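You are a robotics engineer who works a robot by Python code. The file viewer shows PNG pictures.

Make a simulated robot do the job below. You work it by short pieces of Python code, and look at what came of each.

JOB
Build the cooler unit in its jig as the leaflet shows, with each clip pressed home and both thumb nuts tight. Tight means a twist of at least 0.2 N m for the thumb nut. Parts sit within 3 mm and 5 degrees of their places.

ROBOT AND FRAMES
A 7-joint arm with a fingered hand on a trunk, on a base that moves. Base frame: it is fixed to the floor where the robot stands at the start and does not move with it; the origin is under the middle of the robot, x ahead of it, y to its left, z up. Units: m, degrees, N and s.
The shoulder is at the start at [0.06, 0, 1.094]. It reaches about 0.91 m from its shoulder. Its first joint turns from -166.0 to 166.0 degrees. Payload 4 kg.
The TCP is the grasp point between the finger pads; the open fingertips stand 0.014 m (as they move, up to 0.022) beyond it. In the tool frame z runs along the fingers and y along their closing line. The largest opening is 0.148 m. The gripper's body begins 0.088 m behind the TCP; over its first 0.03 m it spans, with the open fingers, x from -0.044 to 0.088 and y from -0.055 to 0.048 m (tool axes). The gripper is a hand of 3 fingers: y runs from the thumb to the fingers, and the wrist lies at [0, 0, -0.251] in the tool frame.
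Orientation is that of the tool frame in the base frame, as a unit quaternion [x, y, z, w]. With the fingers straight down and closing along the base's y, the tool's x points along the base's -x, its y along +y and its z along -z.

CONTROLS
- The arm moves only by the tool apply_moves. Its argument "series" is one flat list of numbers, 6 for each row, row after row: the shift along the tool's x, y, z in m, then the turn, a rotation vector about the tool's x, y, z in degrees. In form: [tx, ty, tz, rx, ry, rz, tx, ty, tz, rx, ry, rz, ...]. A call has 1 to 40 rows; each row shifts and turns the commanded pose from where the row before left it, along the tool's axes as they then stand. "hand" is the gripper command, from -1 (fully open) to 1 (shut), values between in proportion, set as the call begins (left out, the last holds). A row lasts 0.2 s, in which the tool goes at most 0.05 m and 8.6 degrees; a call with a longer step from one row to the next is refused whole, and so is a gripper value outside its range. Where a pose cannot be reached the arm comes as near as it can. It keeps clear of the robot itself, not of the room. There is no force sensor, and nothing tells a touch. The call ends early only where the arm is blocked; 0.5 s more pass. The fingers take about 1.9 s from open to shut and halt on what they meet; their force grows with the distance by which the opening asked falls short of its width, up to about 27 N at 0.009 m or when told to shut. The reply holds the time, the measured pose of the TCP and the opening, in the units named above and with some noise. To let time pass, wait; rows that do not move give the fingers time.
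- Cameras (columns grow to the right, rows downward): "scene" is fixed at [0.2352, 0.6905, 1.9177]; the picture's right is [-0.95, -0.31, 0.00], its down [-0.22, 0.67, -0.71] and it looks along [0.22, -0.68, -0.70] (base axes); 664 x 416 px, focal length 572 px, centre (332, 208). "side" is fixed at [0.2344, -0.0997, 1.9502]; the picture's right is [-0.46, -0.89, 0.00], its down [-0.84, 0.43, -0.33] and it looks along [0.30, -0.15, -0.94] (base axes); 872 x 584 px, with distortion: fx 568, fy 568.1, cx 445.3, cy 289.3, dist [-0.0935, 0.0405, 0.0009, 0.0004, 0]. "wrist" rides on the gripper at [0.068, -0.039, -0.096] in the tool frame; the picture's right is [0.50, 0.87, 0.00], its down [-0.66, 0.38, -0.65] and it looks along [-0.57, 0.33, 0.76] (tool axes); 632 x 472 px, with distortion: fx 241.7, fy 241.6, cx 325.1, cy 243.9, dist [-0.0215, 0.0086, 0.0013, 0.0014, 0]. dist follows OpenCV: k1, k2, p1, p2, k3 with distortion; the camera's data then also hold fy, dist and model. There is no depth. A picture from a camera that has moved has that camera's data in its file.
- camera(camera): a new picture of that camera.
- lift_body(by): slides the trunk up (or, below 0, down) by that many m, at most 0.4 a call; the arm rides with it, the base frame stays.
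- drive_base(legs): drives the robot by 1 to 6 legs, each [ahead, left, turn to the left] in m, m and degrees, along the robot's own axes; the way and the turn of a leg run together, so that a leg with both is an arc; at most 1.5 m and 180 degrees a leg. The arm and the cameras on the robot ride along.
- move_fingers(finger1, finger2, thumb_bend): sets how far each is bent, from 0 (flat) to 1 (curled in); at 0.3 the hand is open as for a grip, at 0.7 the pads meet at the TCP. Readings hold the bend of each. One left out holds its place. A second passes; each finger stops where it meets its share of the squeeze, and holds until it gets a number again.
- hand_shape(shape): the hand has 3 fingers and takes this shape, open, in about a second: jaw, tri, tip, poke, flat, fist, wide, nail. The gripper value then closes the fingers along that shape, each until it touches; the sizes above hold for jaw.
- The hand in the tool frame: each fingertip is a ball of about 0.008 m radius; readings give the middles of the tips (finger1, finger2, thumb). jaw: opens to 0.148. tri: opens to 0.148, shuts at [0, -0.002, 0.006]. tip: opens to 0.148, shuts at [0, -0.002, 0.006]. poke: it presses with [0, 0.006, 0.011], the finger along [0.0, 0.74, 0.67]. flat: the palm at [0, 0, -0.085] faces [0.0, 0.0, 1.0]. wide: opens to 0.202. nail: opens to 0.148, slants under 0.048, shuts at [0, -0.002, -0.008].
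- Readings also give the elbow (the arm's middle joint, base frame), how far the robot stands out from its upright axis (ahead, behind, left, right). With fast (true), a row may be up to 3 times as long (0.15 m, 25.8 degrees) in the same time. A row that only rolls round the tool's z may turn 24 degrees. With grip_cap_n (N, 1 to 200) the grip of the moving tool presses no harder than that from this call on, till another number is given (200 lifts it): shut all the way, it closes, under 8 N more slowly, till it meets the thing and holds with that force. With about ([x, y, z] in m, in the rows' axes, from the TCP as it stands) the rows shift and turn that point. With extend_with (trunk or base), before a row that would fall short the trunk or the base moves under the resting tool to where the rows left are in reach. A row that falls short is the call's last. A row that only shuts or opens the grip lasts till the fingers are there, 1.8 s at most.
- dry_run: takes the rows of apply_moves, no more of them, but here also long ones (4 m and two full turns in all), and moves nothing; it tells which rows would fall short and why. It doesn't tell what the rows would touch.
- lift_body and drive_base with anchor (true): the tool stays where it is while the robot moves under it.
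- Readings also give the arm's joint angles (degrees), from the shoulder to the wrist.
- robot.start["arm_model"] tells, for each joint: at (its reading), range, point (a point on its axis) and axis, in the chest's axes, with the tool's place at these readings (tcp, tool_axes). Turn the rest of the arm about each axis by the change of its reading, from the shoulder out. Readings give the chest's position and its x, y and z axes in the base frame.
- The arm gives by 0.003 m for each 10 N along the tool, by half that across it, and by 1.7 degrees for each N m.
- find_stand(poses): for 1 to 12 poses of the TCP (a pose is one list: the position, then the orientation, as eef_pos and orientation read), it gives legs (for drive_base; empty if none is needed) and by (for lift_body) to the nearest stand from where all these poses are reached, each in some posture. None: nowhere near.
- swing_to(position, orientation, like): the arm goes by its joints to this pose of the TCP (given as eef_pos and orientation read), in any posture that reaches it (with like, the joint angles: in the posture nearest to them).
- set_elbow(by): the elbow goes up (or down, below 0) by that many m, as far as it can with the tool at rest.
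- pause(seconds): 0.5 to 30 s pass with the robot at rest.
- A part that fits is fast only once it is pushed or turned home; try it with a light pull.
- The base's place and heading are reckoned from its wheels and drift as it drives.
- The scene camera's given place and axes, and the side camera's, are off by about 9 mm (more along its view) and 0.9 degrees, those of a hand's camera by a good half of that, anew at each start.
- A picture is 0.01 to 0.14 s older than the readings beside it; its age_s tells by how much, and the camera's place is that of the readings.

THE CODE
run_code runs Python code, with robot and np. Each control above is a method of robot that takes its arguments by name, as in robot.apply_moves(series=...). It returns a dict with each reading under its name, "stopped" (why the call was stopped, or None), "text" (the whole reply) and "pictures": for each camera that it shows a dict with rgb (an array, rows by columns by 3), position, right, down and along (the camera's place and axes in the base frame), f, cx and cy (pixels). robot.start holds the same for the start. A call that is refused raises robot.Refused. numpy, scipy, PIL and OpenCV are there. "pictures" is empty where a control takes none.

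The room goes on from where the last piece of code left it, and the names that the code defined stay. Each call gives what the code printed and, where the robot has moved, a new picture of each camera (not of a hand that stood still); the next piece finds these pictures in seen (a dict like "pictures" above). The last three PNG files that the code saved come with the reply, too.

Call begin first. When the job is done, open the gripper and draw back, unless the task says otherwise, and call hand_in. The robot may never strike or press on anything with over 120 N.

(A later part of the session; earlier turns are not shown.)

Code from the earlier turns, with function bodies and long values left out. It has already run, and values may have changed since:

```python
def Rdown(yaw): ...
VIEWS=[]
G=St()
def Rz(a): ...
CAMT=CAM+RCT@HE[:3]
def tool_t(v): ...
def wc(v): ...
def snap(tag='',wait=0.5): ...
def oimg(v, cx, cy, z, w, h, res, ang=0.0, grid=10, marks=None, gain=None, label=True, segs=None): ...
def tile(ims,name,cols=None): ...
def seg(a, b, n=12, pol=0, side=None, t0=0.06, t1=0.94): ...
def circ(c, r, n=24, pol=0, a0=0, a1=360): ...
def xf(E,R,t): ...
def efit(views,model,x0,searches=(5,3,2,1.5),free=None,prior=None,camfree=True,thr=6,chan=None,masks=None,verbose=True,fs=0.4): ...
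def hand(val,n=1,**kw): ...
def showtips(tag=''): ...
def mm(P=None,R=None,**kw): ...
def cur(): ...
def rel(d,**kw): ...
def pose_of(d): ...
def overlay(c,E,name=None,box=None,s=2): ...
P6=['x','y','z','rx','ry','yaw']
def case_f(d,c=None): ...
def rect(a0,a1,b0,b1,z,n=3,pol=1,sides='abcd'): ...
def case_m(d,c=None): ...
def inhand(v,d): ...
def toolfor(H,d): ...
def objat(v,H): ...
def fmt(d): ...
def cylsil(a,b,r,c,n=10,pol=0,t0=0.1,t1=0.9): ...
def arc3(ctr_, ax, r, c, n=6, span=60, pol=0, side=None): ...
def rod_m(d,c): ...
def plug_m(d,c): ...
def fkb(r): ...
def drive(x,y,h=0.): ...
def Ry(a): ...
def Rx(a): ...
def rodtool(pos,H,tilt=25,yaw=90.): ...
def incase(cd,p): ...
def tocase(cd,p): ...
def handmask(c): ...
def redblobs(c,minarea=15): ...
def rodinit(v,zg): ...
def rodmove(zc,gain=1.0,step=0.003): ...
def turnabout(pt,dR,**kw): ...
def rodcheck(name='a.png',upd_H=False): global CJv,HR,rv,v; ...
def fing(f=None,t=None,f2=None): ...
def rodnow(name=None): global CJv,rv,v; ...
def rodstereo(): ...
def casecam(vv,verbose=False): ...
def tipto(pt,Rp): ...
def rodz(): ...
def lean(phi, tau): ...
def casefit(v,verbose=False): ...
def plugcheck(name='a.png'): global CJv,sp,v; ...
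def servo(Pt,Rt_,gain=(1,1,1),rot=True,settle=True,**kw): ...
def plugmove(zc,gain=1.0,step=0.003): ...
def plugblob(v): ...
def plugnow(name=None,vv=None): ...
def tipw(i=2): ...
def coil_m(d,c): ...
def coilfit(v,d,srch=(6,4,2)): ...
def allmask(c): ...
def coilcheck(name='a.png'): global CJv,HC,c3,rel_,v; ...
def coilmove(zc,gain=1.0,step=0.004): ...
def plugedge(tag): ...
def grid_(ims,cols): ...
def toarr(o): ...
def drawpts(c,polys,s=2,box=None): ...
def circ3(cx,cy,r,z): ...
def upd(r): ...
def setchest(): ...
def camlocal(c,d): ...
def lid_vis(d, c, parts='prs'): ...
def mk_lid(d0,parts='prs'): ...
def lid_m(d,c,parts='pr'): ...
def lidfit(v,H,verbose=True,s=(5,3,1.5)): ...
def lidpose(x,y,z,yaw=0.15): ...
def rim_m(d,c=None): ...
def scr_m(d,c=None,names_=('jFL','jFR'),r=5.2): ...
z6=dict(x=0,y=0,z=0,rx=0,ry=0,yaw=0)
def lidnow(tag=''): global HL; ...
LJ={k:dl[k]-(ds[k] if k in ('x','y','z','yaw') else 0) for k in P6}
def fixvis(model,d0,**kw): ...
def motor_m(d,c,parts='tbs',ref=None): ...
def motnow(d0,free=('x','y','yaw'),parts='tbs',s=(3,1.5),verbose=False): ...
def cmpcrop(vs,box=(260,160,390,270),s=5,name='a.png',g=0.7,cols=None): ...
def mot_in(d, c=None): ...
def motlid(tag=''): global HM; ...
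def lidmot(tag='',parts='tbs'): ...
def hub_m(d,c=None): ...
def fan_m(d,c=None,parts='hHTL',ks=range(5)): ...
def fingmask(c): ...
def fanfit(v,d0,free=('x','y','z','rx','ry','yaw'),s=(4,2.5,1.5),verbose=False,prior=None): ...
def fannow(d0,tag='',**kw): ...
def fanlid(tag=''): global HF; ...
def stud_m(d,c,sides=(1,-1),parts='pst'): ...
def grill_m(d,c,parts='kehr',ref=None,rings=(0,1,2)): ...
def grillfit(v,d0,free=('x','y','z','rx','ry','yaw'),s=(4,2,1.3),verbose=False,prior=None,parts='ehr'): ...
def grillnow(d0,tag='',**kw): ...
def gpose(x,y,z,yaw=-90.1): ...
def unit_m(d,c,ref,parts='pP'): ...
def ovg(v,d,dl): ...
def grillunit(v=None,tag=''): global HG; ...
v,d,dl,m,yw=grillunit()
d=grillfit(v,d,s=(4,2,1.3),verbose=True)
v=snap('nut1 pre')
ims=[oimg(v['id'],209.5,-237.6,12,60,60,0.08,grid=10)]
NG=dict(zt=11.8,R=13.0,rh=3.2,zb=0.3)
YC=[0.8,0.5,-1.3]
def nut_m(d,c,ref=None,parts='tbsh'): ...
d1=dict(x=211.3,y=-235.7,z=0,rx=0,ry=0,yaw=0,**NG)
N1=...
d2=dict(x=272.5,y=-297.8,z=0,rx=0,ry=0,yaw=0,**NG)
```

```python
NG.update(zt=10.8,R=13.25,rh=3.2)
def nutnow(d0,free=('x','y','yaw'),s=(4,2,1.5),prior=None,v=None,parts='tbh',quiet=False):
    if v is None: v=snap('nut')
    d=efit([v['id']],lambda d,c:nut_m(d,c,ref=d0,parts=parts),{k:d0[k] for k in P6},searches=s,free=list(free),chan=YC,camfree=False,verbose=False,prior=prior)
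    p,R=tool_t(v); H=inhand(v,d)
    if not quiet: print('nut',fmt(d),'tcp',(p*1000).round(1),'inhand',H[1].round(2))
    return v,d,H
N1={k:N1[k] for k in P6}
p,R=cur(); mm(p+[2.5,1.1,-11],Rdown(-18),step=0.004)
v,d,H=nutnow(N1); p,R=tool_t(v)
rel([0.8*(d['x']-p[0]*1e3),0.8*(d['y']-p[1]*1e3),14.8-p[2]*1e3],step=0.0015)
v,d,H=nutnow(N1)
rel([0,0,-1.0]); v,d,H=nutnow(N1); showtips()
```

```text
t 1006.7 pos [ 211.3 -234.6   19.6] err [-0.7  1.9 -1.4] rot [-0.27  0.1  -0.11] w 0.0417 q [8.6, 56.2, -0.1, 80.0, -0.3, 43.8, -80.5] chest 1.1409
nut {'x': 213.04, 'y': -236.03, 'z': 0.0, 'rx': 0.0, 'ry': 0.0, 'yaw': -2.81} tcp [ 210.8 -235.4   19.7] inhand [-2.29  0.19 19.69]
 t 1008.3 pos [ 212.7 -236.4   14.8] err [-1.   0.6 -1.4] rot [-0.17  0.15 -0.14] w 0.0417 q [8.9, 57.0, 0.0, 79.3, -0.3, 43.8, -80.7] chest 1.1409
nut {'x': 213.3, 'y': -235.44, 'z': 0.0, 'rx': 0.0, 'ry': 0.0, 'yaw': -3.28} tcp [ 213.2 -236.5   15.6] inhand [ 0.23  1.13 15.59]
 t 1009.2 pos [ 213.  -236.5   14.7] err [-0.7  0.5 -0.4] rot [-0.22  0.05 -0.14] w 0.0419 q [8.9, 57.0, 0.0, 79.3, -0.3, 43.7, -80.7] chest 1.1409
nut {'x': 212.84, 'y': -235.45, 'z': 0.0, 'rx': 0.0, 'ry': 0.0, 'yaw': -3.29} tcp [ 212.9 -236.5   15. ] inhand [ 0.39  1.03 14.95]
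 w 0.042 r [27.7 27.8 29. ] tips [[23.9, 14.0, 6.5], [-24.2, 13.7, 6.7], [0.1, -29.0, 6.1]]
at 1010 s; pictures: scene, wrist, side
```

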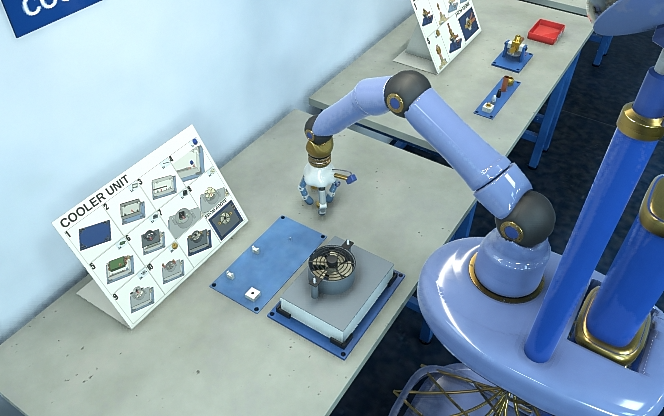

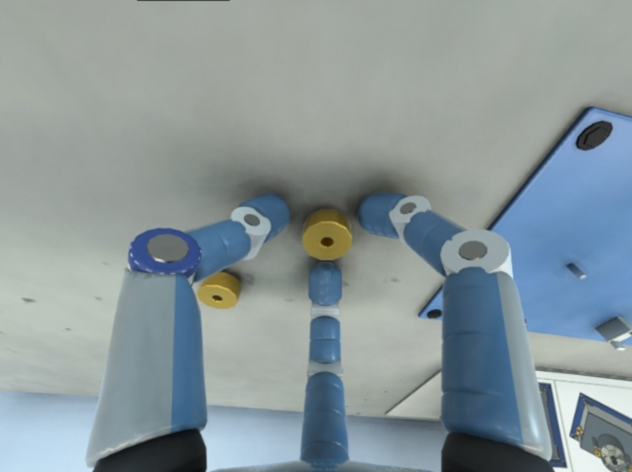

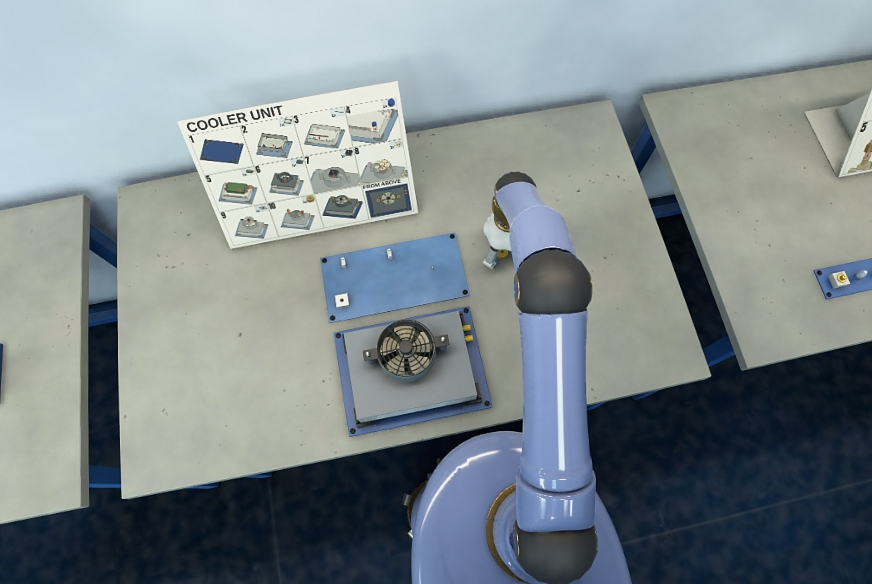

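```python
rel([0,0.9,1.1])
hand(1.0,n=2,grip_cap_n=7); showtips()
v,d,H=nutnow(N1)
rel([0,0,6],step=0.002); showtips()
for i in range(3):
    v=snap(); v,d,H=nutnow(objat(v,H),v=v,free=P6,prior=dict(z=0.7,rx=3,ry=3))
HN=H
overlay(v['id'],nut_m(d,wc(v)),'a.png',box=(280,185,370,275),s=10)
```

```text
t 1010.4 pos [ 212.8 -235.8   15.3] err [-1.   0.3 -0.9] rot [-0.18  0.08 -0.14] w 0.0419 q [8.8, 56.9, 0.0, 79.4, -0.3, 43.7, -80.6] chest 1.1409
 w 0.0229 r [18.6 16.8 18.9] tips [[15.8, 9.8, 6.1], [-14.6, 8.3, 4.8], [0.4, -18.9, 5.7]]
nut {'x': 213.88, 'y': -235.68, 'z': 0.0, 'rx': 0.0, 'ry': 0.0, 'yaw': -2.2} tcp [ 212.1 -235.7   15.2] inhand [-1.72  0.6  15.23]
 t 1013.1 pos [ 212.7 -235.    19.9] err [-1.   1.1 -2.3] rot [-0.21  0.09 -0.21] w 0.0226 q [8.7, 56.3, 0.0, 79.6, -0.3, 44.1, -80.4] chest 1.1409
 w 0.0226 r [18.4 16.8 18.9] tips [[15.9, 9.3, 6.6], [-14.6, 8.3, 4.8], [0.4, -18.9, 5.7]]
nut {'x': 213.16, 'y': -234.27, 'z': 6.1, 'rx': 0.17, 'ry': -2.19, 'yaw': -3.26} tcp [ 212.2 -233.9   20.1] inhand [-1.05  0.05 14.01]
nut {'x': 212.6, 'y': -234.91, 'z': 6.68, 'rx': 0.09, 'ry': -1.93, 'yaw': -3.32} tcp [ 212.1 -234.5   20.1] inhand [-0.61 -0.19 13.44]
nut {'x': 212.41, 'y': -234.98, 'z': 6.85, 'rx': 0.1, 'ry': -1.62, 'yaw': -3.98} tcp [ 212.1 -234.5   20.1] inhand [-0.45 -0.32 13.24]
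at 1015 s; pictures: scene, wrist, side, a.png
```

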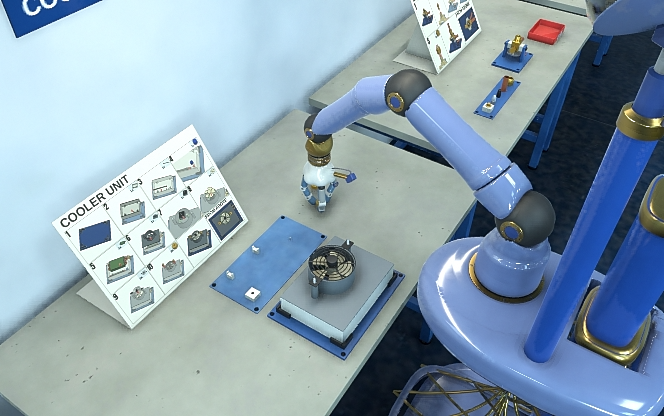

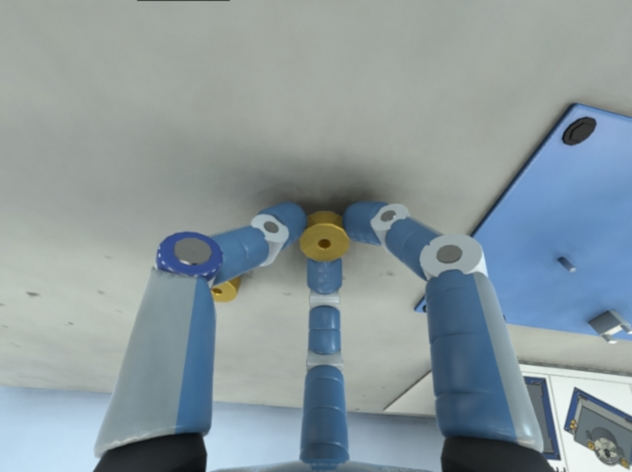

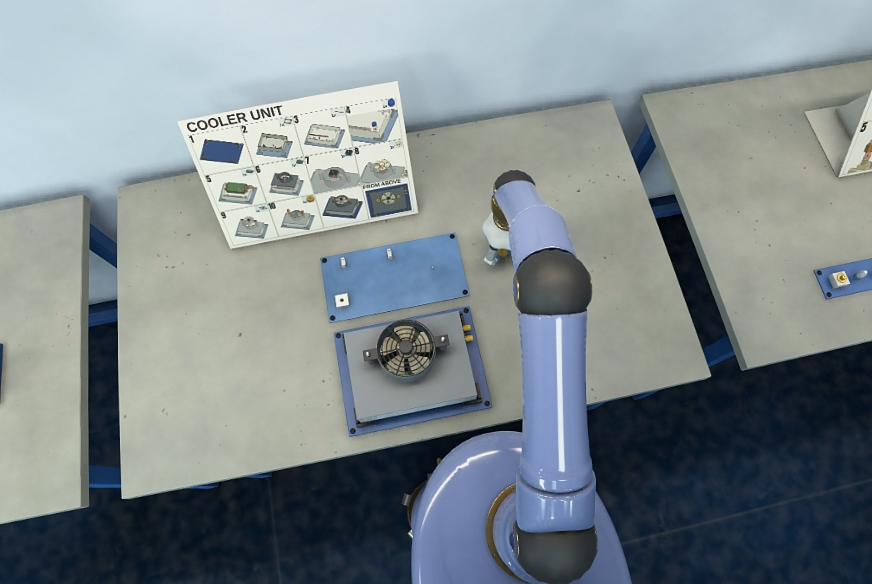

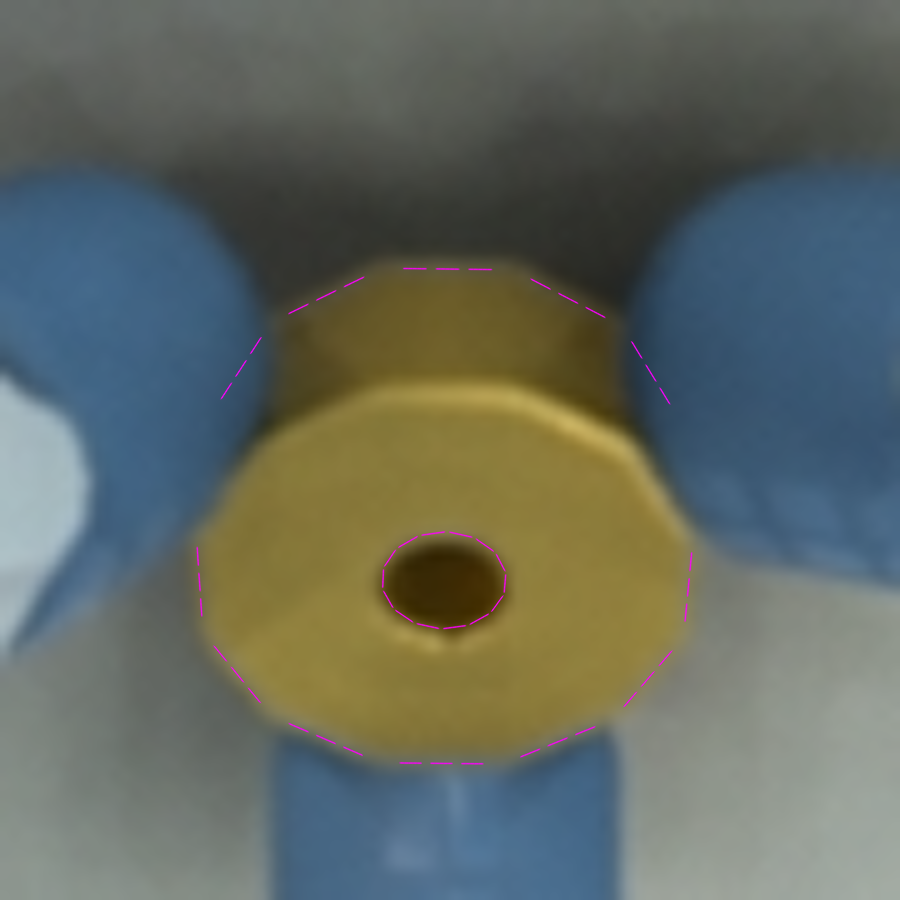

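```python
print(len(VIEWS),[(i,VIEWS[i]['tag']) for i in range(303,len(VIEWS))])
d1=dict(x=212.9,y=-235.5,z=0,rx=0,ry=0,yaw=-3,**NG)
dd_=efit([304,305,306,307],lambda d,c:nut_m(d,c,ref=d1),d1,searches=(2,1.5),free=['x','y','yaw','zt','R','rh'],chan=YC)
for i in (305,306,307):
    dz=efit([i],lambda d,c:nut_m(d,c,ref=d1),dict(dd_),searches=(2,1.5),free=['x','y','z','yaw'],chan=YC,camfree=False)
NG.update(zt=dd_['zt'],R=dd_['R'],rh=dd_['rh'])
for i in range(len(VIEWS)-4,len(VIEWS)):
    v=VIEWS[i]; v,d,H=nutnow(objat(v,HN),v=v,free=P6,prior=dict(rx=3,ry=3))
```

```text
312 [(303, 'grill released'), (304, 'nut1 pre'), (305, 'nut'), (306, 'nut'), (307, 'nut'), (308, 'nut'), (309, ''), (310, ''), (311, '')]
{'x': (212.84, 0.34), 'y': (-235.64, 0.27), 'yaw': (-3.3, 1.3), 'zt': (10.74, 0.18), 'R': (13.48, 0.07), 'rh': (3.32, 0.05)} [(304, 49, 0.12), (305, 50, 0.12), (306, 50, 0.09), (307, 50, 0.08)]
{'x': (212.82, 0.34), 'y': (-236.13, 0.1), 'z': (0.35, 0.44), 'yaw': (-4.07, 2.59)} [(305, 50, 0.1)]
{'x': (213.06, 0.33), 'y': (-235.57, 0.1), 'z': (0.49, 0.4), 'yaw': (-3.8, 2.48)} [(306, 50, 0.09)]
{'x': (212.82, 0.33), 'y': (-235.52, 0.1), 'z': (0.16, 0.4), 'yaw': (-3.64, 2.47)} [(307, 50, 0.08)]
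nut {'x': 213.52, 'y': -235.89, 'z': 0.65, 'rx': -0.18, 'ry': -1.26, 'yaw': -3.16} tcp [ 212.1 -235.7   15.2] inhand [-1.44  0.28 14.58]
nut {'x': 213.48, 'y': -234.21, 'z': 5.63, 'rx': -0.12, 'ry': -1.32, 'yaw': -3.37} tcp [ 212.2 -233.9   20.1] inhand [-1.33  0.21 14.48]
nut {'x': 213.25, 'y': -234.77, 'z': 5.81, 'rx': -0.03, 'ry': -1.14, 'yaw': -3.03} tcp [ 212.1 -234.5   20.1] inhand [-1.19  0.16 14.3 ]
nut {'x': 213.3, 'y': -234.82, 'z': 5.74, 'rx': -0.08, 'ry': -1.22, 'yaw': -3.95} tcp [ 212.1 -234.5   20.1] inhand [-1.25  0.12 14.35]
at 1015 s; pictures: none, as the robot has not moved
```

```python
HN=H
rel([0,0,30],step=0.01)
mm([190,-200,172],Rdown(10),step=0.03)
STL=np.array([19.6,70.8]); STR=np.array([19.2,-69.0])
mm([60,20,175],Rdown(60),step=0.03)
mm([STL[0],STL[1],170],Rdown(92),step=0.03)
v=snap('nut over stud'); v,d,HN=nutnow(objat(v,HN),v=v,free=P6,prior=dict(z=0.5,rx=3,ry=3))
LJ.update(x=-0.5,y=0.9,yaw=-0.17)
overlay(v['id'],np.vstack([nut_m(d,wc(v)),unit_m(LJ,wc(v),LJ,'pPs'),scr_m(dict(z6,r=5.8),None,('jNL','jFL','jNR','jFR','tNL'))]),'a.png')
```

```text
t 1015.7 pos [ 213.4 -234.9   50.4] err [-0.4  1.2 -1.9] rot [-0.27  0.1  -0.15] w 0.0226 q [8.7, 52.9, 0.1, 80.1, -0.5, 47.0, -80.3] chest 1.1409
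 t 1017.1 pos [ 188.7 -197.4  172.4] err [-1.3  2.6  0.4] rot [-0.26 -0.06  0.01] w 0.0226 q [9.1, 37.0, 5.9, 86.1, -4.5, 57.0, -102.1] chest 1.1406
 t 1019.3 pos [ 57.4  20.8 174.1] err [-2.6  0.8 -0.9] rot [ 0.15  0.01 -0.13] w 0.0225 q [-5.0, 24.1, 22.6, 110.2, -12.0, 47.9, -116.1] chest 1.1406
 t 1020.8 pos [ 18.4  70.  168.3] err [-1.2 -0.8 -1.7] rot [-0.25 -0.12 -0.14] w 0.0231 q [-6.6, 24.6, 31.0, 112.9, -17.3, 47.0, -134.8] chest 1.1406
nut {'x': 17.63, 'y': 71.83, 'z': 153.52, 'rx': 1.0, 'ry': -1.7, 'yaw': 107.35} tcp [ 18.4  70.1 168.2] inhand [-1.84  0.75 14.65]
at 1021 s; pictures: scene, wrist, side, a.png
```

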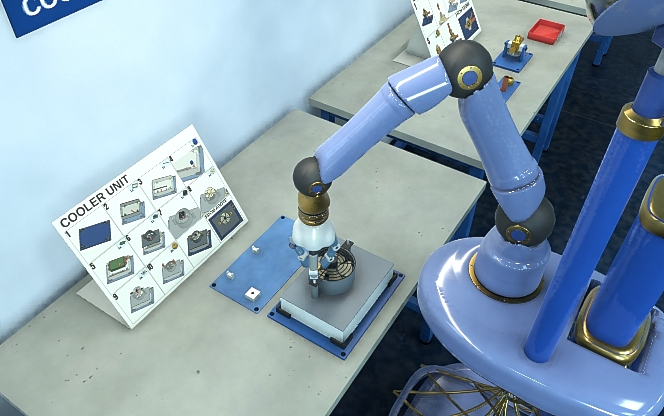

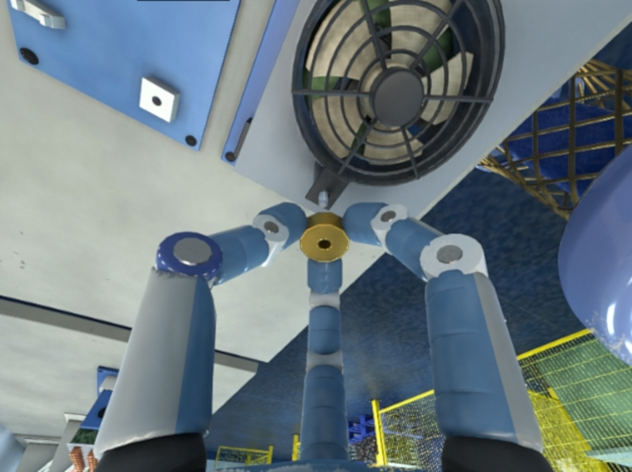

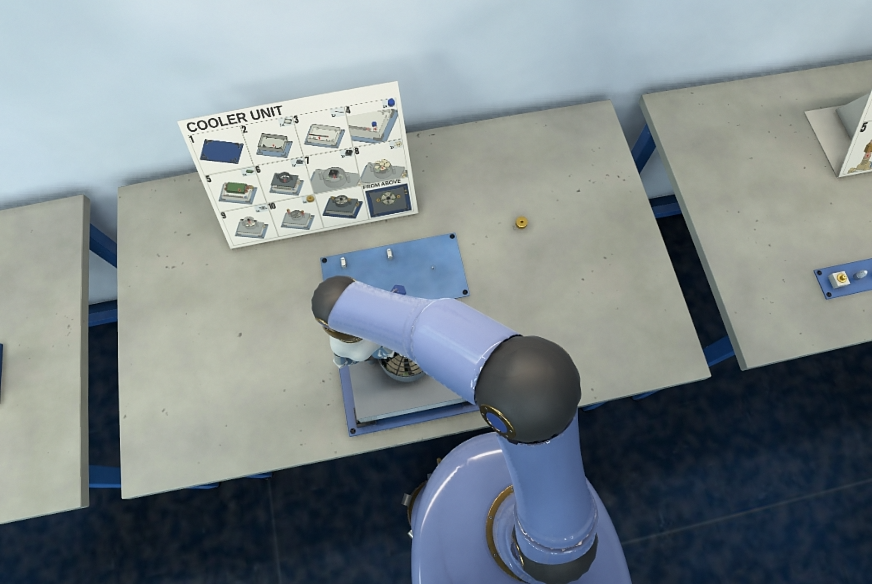

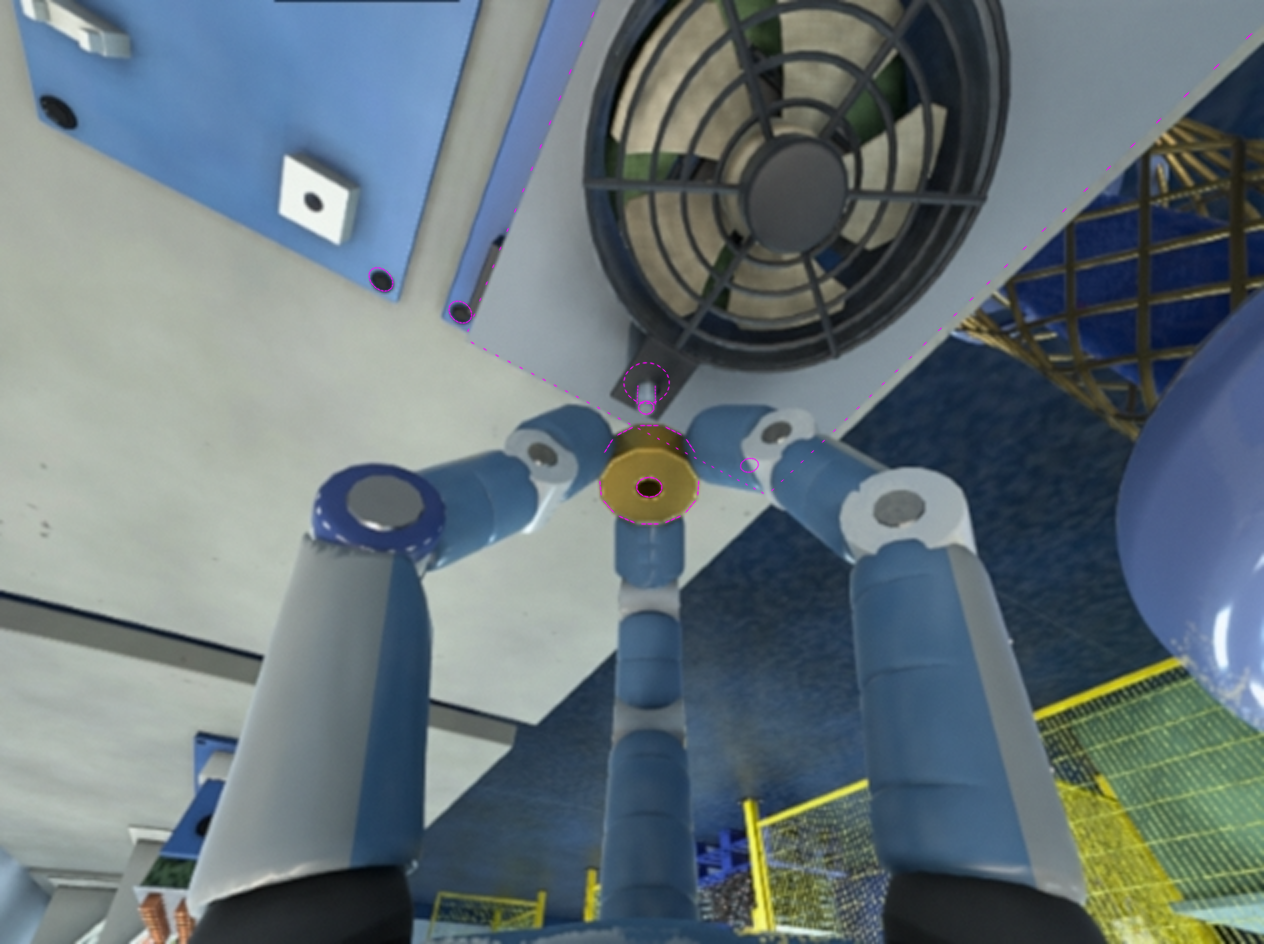

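```python
GJ=dict(x=18.9,y=0.4,z=110.3,rx=0,ry=0,yaw=-90.12)
def gfit(v,d0=None,s=(3,2,1.3),verbose=False):
    d0=d0 or GJ
    return efit([v['id']],lambda d,c:grill_m(d,c,'er',ref=d0,rings=(0,1,2,3)),dict(d0),searches=s,camfree=False,verbose=verbose,prior=dict(rx=0.1,ry=0.1,z=0.7))
dg=gfit(v,verbose=True)
dl=efit([v['id']],lambda d,c:unit_m(d,c,LJ,'p'),dict(LJ,z=dg['z']-47.1),searches=(2,1.3),camfree=False,free=['x','y','yaw'])
dst=efit([v['id']],lambda d,c:stud_m(d,c,(1,),'st'),dict(dl),searches=(2,1.3),camfree=False,free=['x','y'])
Ro,to=pose_of(dl); s_l=Ro@np.array([20.05,69.9,63])+to
Ro,to=pose_of(dst); s_s=Ro@np.array([20.05,69.9,63])+to
Rg_,tg_=pose_of(dg); print('stud by lid',s_l,'direct',s_s,'in grill',Rg_.T@(s_l-tg_),Rg_.T@(s_s-tg_))
overlay(v['id'],np.vstack([grill_m(dg,wc(v),'er'),stud_m(dst,wc(v),(1,),'st'),unit_m(dl,wc(v),LJ,'p')]),'a.png',box=(270,120,400,270),s=7)
showtips()
```

```text
{'x': (18.58, 0.07), 'y': (0.75, 0.06), 'z': (110.6, 0.15), 'rx': (-0.01, 0.1), 'ry': (-0.01, 0.09), 'yaw': (-90.32, 0.11)} [(312, 122, 0.28)]
{'x': (-1.24, 0.14), 'y': (1.95, 0.22), 'yaw': (-0.34, 0.15)} [(312, 41, 0.13)]
{'x': (-1.47, 0.18), 'y': (2.13, 0.25)} [(312, 20, 0.16)]
stud by lid [ 19.2273  71.7263 126.4989] direct [ 18.9996  71.9125 126.4989] in grill [-70.9791   0.2506  15.9072] [-71.164    0.0218  15.9072]
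 w 0.0231 r [18.6 16.8 18.9] tips [[15.9, 9.7, 4.7], [-14.6, 8.3, 4.8], [0.9, -18.9, 5.1]]
at 1021 s; pictures: a.png
```

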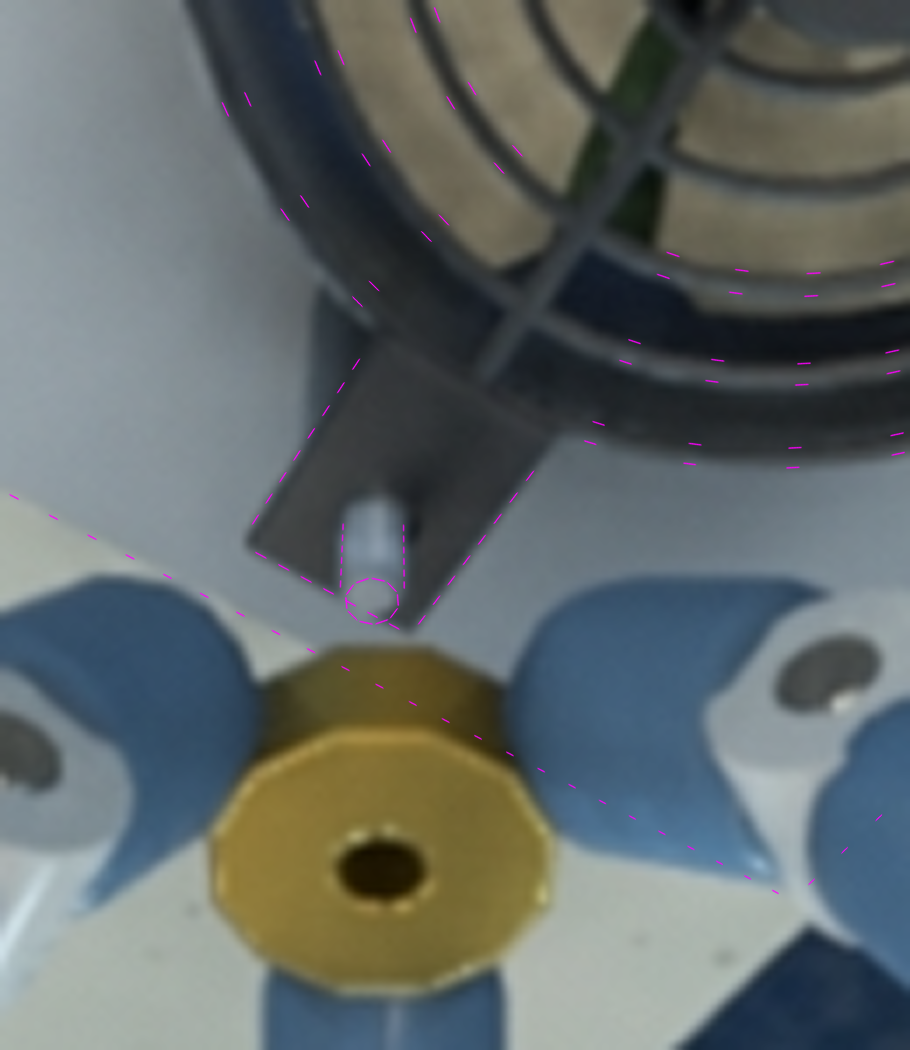

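```python
SIG={1:np.array([-71.05,0.15,15.9]),-1:np.array([68.75,0.15,15.9])}
def nutstud(side,zin=13.6,v=None):
    global HN
    if v is None: v=snap('nut stud')
    dg=gfit(v); Rg_,tg_=pose_of(dg); s_=Rg_@SIG[side]+tg_
    H0=(HN[0],HN[1].copy())
    # slide the guess along the viewing ray to the assumed depth
    ray_=HN[1]-CAMT*1000; H0=(HN[0],HN[1]+ray_*(zin-HN[1][2])/ray_[2])
    v,d,H=nutnow(objat(v,H0),v=v,free=('x','y','rx','ry','yaw'),prior=dict(rx=3,ry=3),quiet=True); HN=H
    e=np.array([d['x'],d['y'],d['z']])-s_
    print('nut-stud',e.round(2),'tilt',round(d['rx'],1),round(d['ry'],1),'yaw',round(d['yaw'],1),'inhand',H[1].round(2),'stud',s_.round(2))
    return v,d,dg,e
v,d,dg,e=nutstud(1,v=v)
rel([-e[0],-e[1],-(e[2]-8)],step=0.006)
v,d,dg,e=nutstud(1)
rel([-0.8*e[0],-0.8*e[1],-(e[2]-2)],step=0.002)
v,d,dg,e=nutstud(1)
overlay(v['id'],np.vstack([grill_m(dg,wc(v),'er'),nut_m(d,wc(v))]),'a.png',box=(260,130,400,270),s=7)
```

```text
nut-stud [-0.96 -0.79 28.08] tilt 0.5 -0.2 yaw 101.6 inhand [-0.99  0.23 13.6 ] stud [ 19.13  71.8  126.49]
 t 1022.6 pos [ 18.4  71.  147.8] err [-2.1 -0.6 -2.2] rot [-0.18  0.08  0.21] w 0.0231 q [-7.6, 27.1, 30.0, 113.6, -19.1, 44.3, -133.6] chest 1.1406
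nut-stud [-0.82  0.88  8.22] tilt 1.7 -0.7 yaw 109.1 inhand [-0.92  0.28 13.6 ] stud [ 19.2   71.77 126.56]
 t 1024.3 pos [ 19.8  72.1 141.3] err [-1.4  1.2 -2.4] rot [-0.1  -0.02  0.12] w 0.0231 q [-8.0, 27.9, 29.6, 113.6, -19.7, 43.4, -133.0] chest 1.1406
nut-stud [-0.04  1.21  1.45] tilt 0.6 -0.8 yaw 105.4 inhand [-0.91  0.32 13.6 ] stud [ 19.54  72.23 126.44]
at 1025 s; pictures: scene, wrist, side, a.png
```

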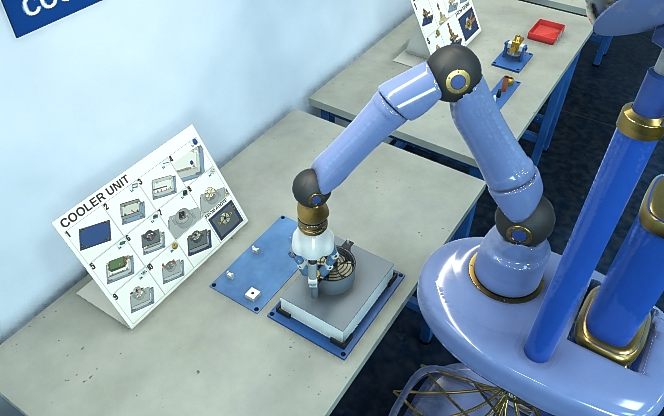

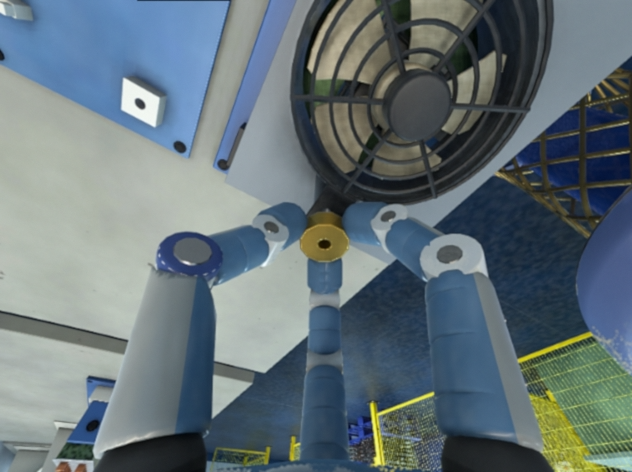

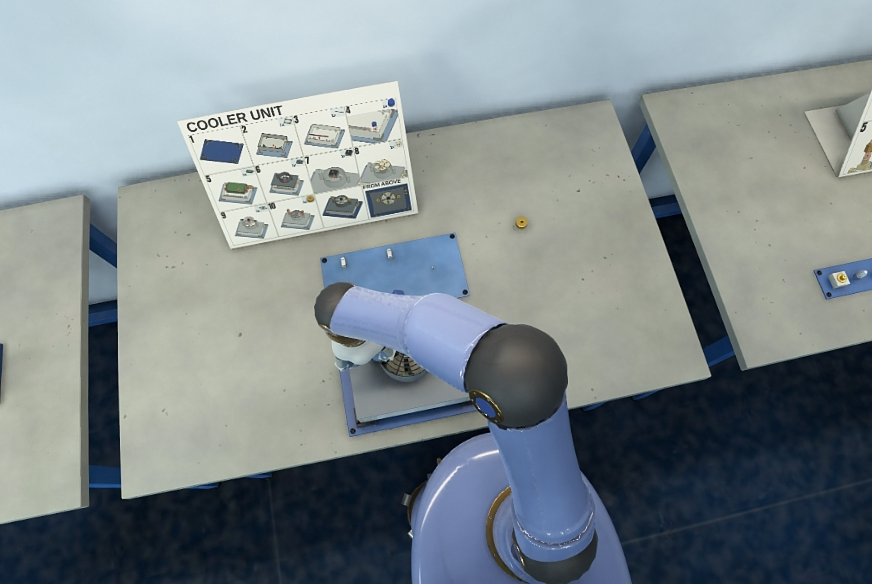

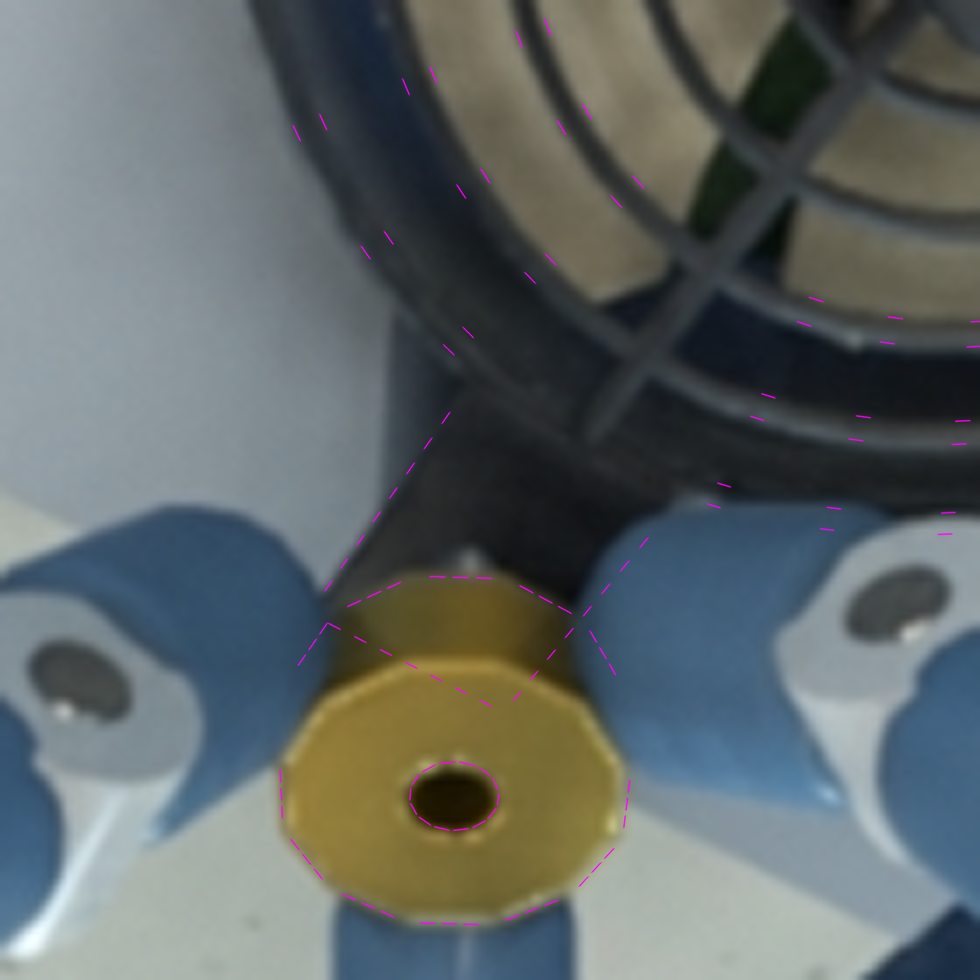

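```python
rel([0,-1.0,0]); v,d,dg,e=nutstud(1)
if np.hypot(*e[:2])>0.6:
    rel([-0.7*e[0],-0.7*e[1],0]); v,d,dg,e=nutstud(1)
for i in range(2):
    rel([0,0,-2.0],step=0.001); v,d,dg,e=nutstud(1)
overlay(v['id'],np.vstack([grill_m(dg,wc(v),'er'),nut_m(d,wc(v))]),'a.png',box=(260,130,400,270),s=7)
```

```text
t 1025.4 pos [ 19.4  71.  142.4] err [-1.8  1.1 -1.3] rot [-0.12 -0.04  0.22] w 0.0231 q [-7.8, 27.7, 29.7, 113.8, -19.7, 43.4, -133.2] chest 1.1406
nut-stud [-0.15  0.05  1.69] tilt 1.2 -0.8 yaw 108.3 inhand [-0.91  0.24 13.6 ] stud [ 18.77  71.83 126.89]
 t 1026.7 pos [ 18.4  71.  140.1] err [-2.8  1.1 -1.6] rot [-0.13  0.03  0.17] w 0.0231 q [-7.9, 27.9, 29.6, 114.0, -19.8, 43.1, -133.0] chest 1.1406
nut-stud [-0.66  0.12  0.1 ] tilt 1.4 -0.7 yaw 107.4 inhand [-1.07  0.31 13.6 ] stud [ 18.55  72.14 126.59]
 t 1027.9 pos [ 18.6  71.2 138.8] err [-2.7  1.4 -0.9] rot [-0.13 -0.    0.21] w 0.0235 q [-8.0, 28.1, 29.5, 114.0, -20.0, 42.9, -132.9] chest 1.1406
nut-stud [-1.11  1.15 -1.48] tilt 0.9 -1.6 yaw 107.4 inhand [-1.65  0.74 13.6 ] stud [ 18.49  71.89 126.32]
at 1028 s; pictures: scene, wrist, side, a.png
```

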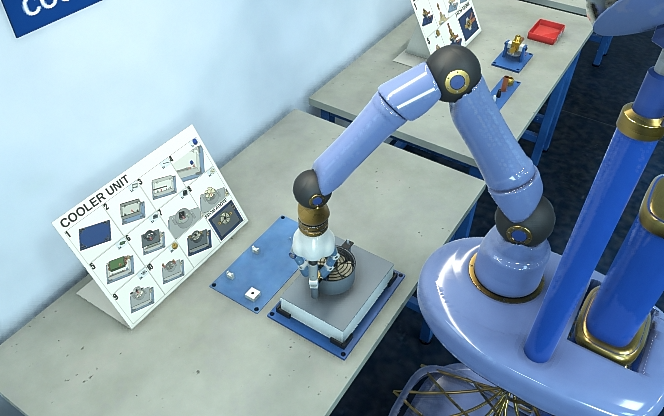

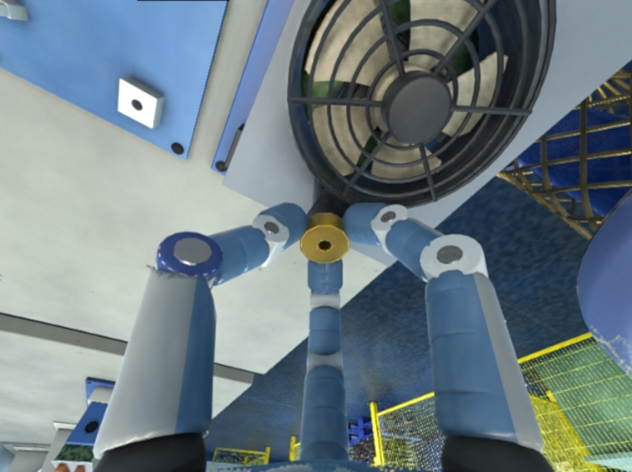

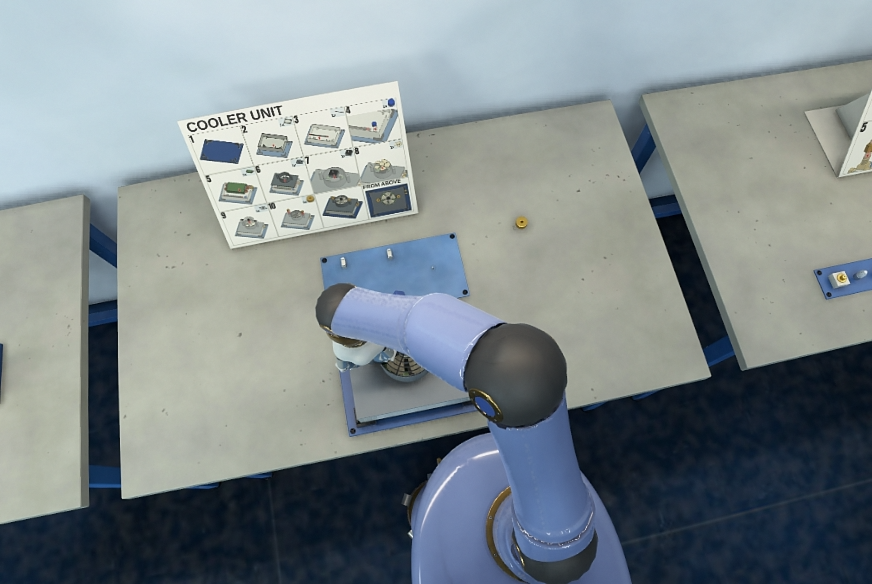

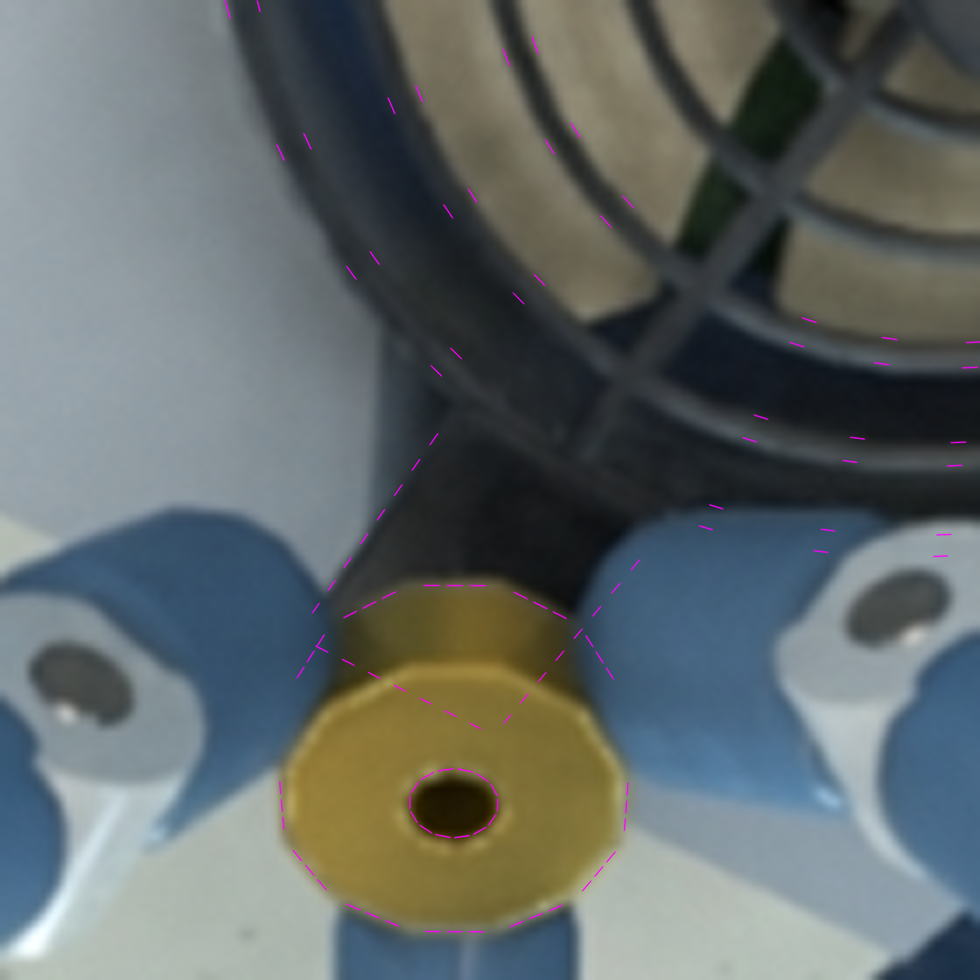

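```python
rel([0.7,-0.3,0]); v,d,dg,e=nutstud(1,zin=12.6)
rel([0,0,-1.2],step=0.001); v2,d,dg,e=nutstud(1,zin=12.6); showtips()
cmpcrop([VIEWS[v['id']-2],v,v2],box=(280,185,370,275),s=5,g=0.9)
```

```text
t 1028.9 pos [ 20.2  70.9 139. ] err [-1.7  1.3 -0.7] rot [-0.12  0.01  0.24] w 0.0235 q [-7.9, 28.2, 29.5, 113.7, -20.0, 43.1, -133.1] chest 1.1406
nut-stud [-0.38  0.36 -0.36] tilt 1.0 0.1 yaw 106.8 inhand [-0.95  1.02 12.6 ] stud [ 18.86  71.96 126.56]
 t 1030.0 pos [ 19.8  70.8 138.2] err [-2.2  1.2 -0.3] rot [-0.09  0.07  0.25] w 0.0234 q [-7.9, 28.3, 29.5, 113.8, -20.0, 43.0, -133.1] chest 1.1406
nut-stud [-0.43  0.57 -0.67] tilt 1.3 -1.6 yaw 110.1 inhand [-1.4   1.19 12.6 ] stud [ 18.78  72.28 126.39]
 w 0.0227 r [18.3 17.6 19.4] tips [[15.1, 10.4, 4.4], [-15.1, 9.0, 5.8], [0.3, -19.4, 4.5]]
at 1031 s; pictures: scene, wrist, side, a.png
```

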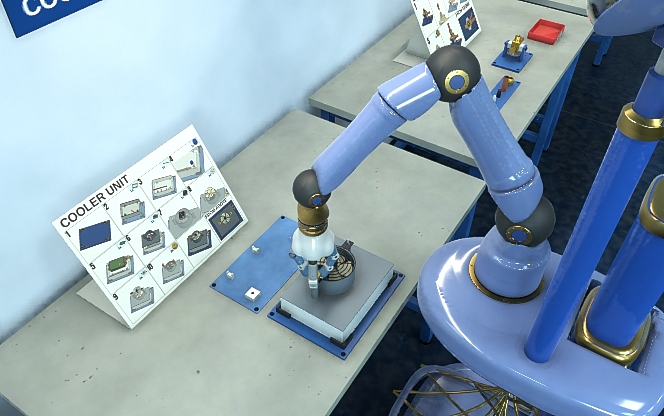

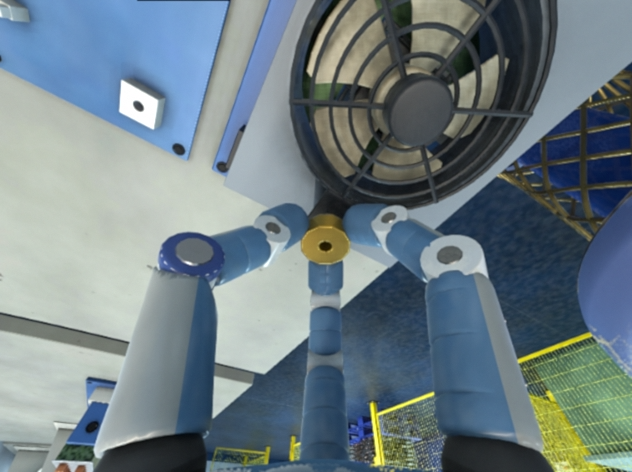

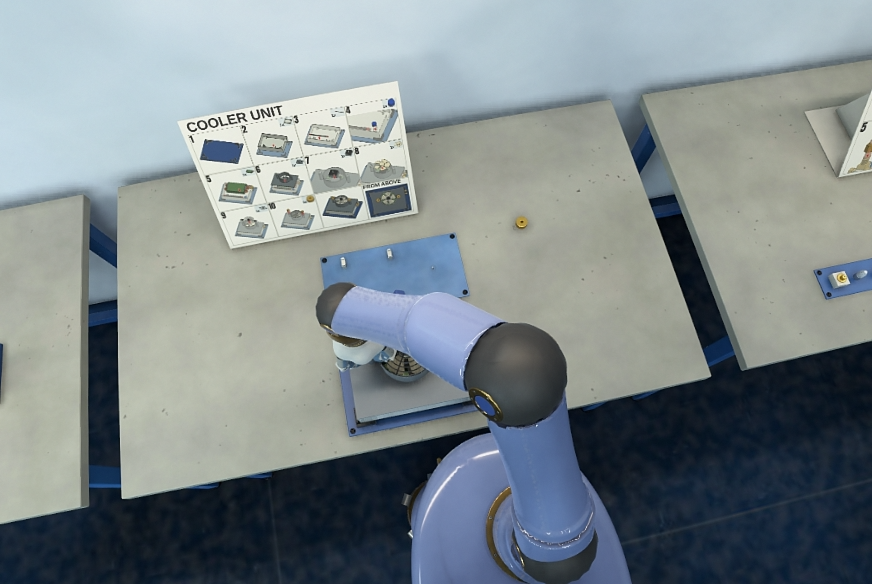

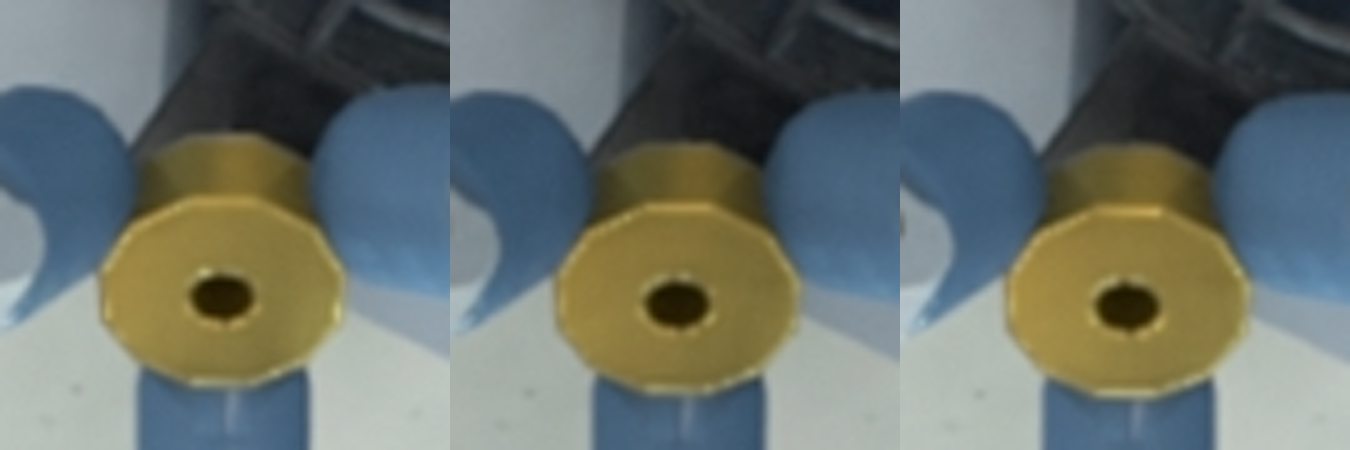

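```python
def turn_about_tool(off,dyaw,dz=0.0,rstep=15):
    p,R=cur(); c_=p+R@np.array([off[0],off[1],0]); c_=c_.copy()
    n=int(np.ceil(abs(dyaw)/rstep)); 
    R1=Rz(dyaw)@R; p1=c_-R1@np.array([off[0],off[1],0])+[0,0,dz]
    mm(p1,R1,rstep=8.0)
NV=[v2['id']]
for i in range(2):
    turn_about_tool([-0.9,1.0],-60)
    v,d,dg,e=nutstud(1,zin=12.0); NV.append(v['id'])
cmpcrop([VIEWS[i] for i in NV],box=(280,185,370,275),s=5,g=0.9)
showtips()
```

```text
t 1032.6 pos [ 19.5  70.8 136.6] err [-1.1  1.7 -1.9] rot [-0.24  0.24  0.06] w 0.0235 q [-18.9, 26.3, 16.0, 113.9, -10.7, 41.5, -80.8] chest 1.1406
nut-stud [-0.01 -0.13 -1.64] tilt -1.4 0.7 yaw 35.9 inhand [-0.73 -0.28 12.  ] stud [ 20.46  71.44 126.25]
 t 1035.2 pos [ 19.3  71.8 137.5] err [-0.4  1.8 -1. ] rot [ 0.05 -0.01  0.14] w 0.0244 q [-31.3, 25.2, 1.2, 114.2, -0.7, 40.5, -29.3] chest 1.1405
nut-stud [ 0.46 -0.29 -1.  ] tilt -0.4 0.4 yaw -17.0 inhand [-0.83 -0.52 12.  ] stud [ 18.69  71.   126.51]
 w 0.0244 r [18.3 18.  19.1] tips [[15.1, 10.4, 4.4], [-15.7, 8.8, 4.1], [0.8, -19.1, 5.2]]
at 1036 s; pictures: scene, wrist, side, a.png
```

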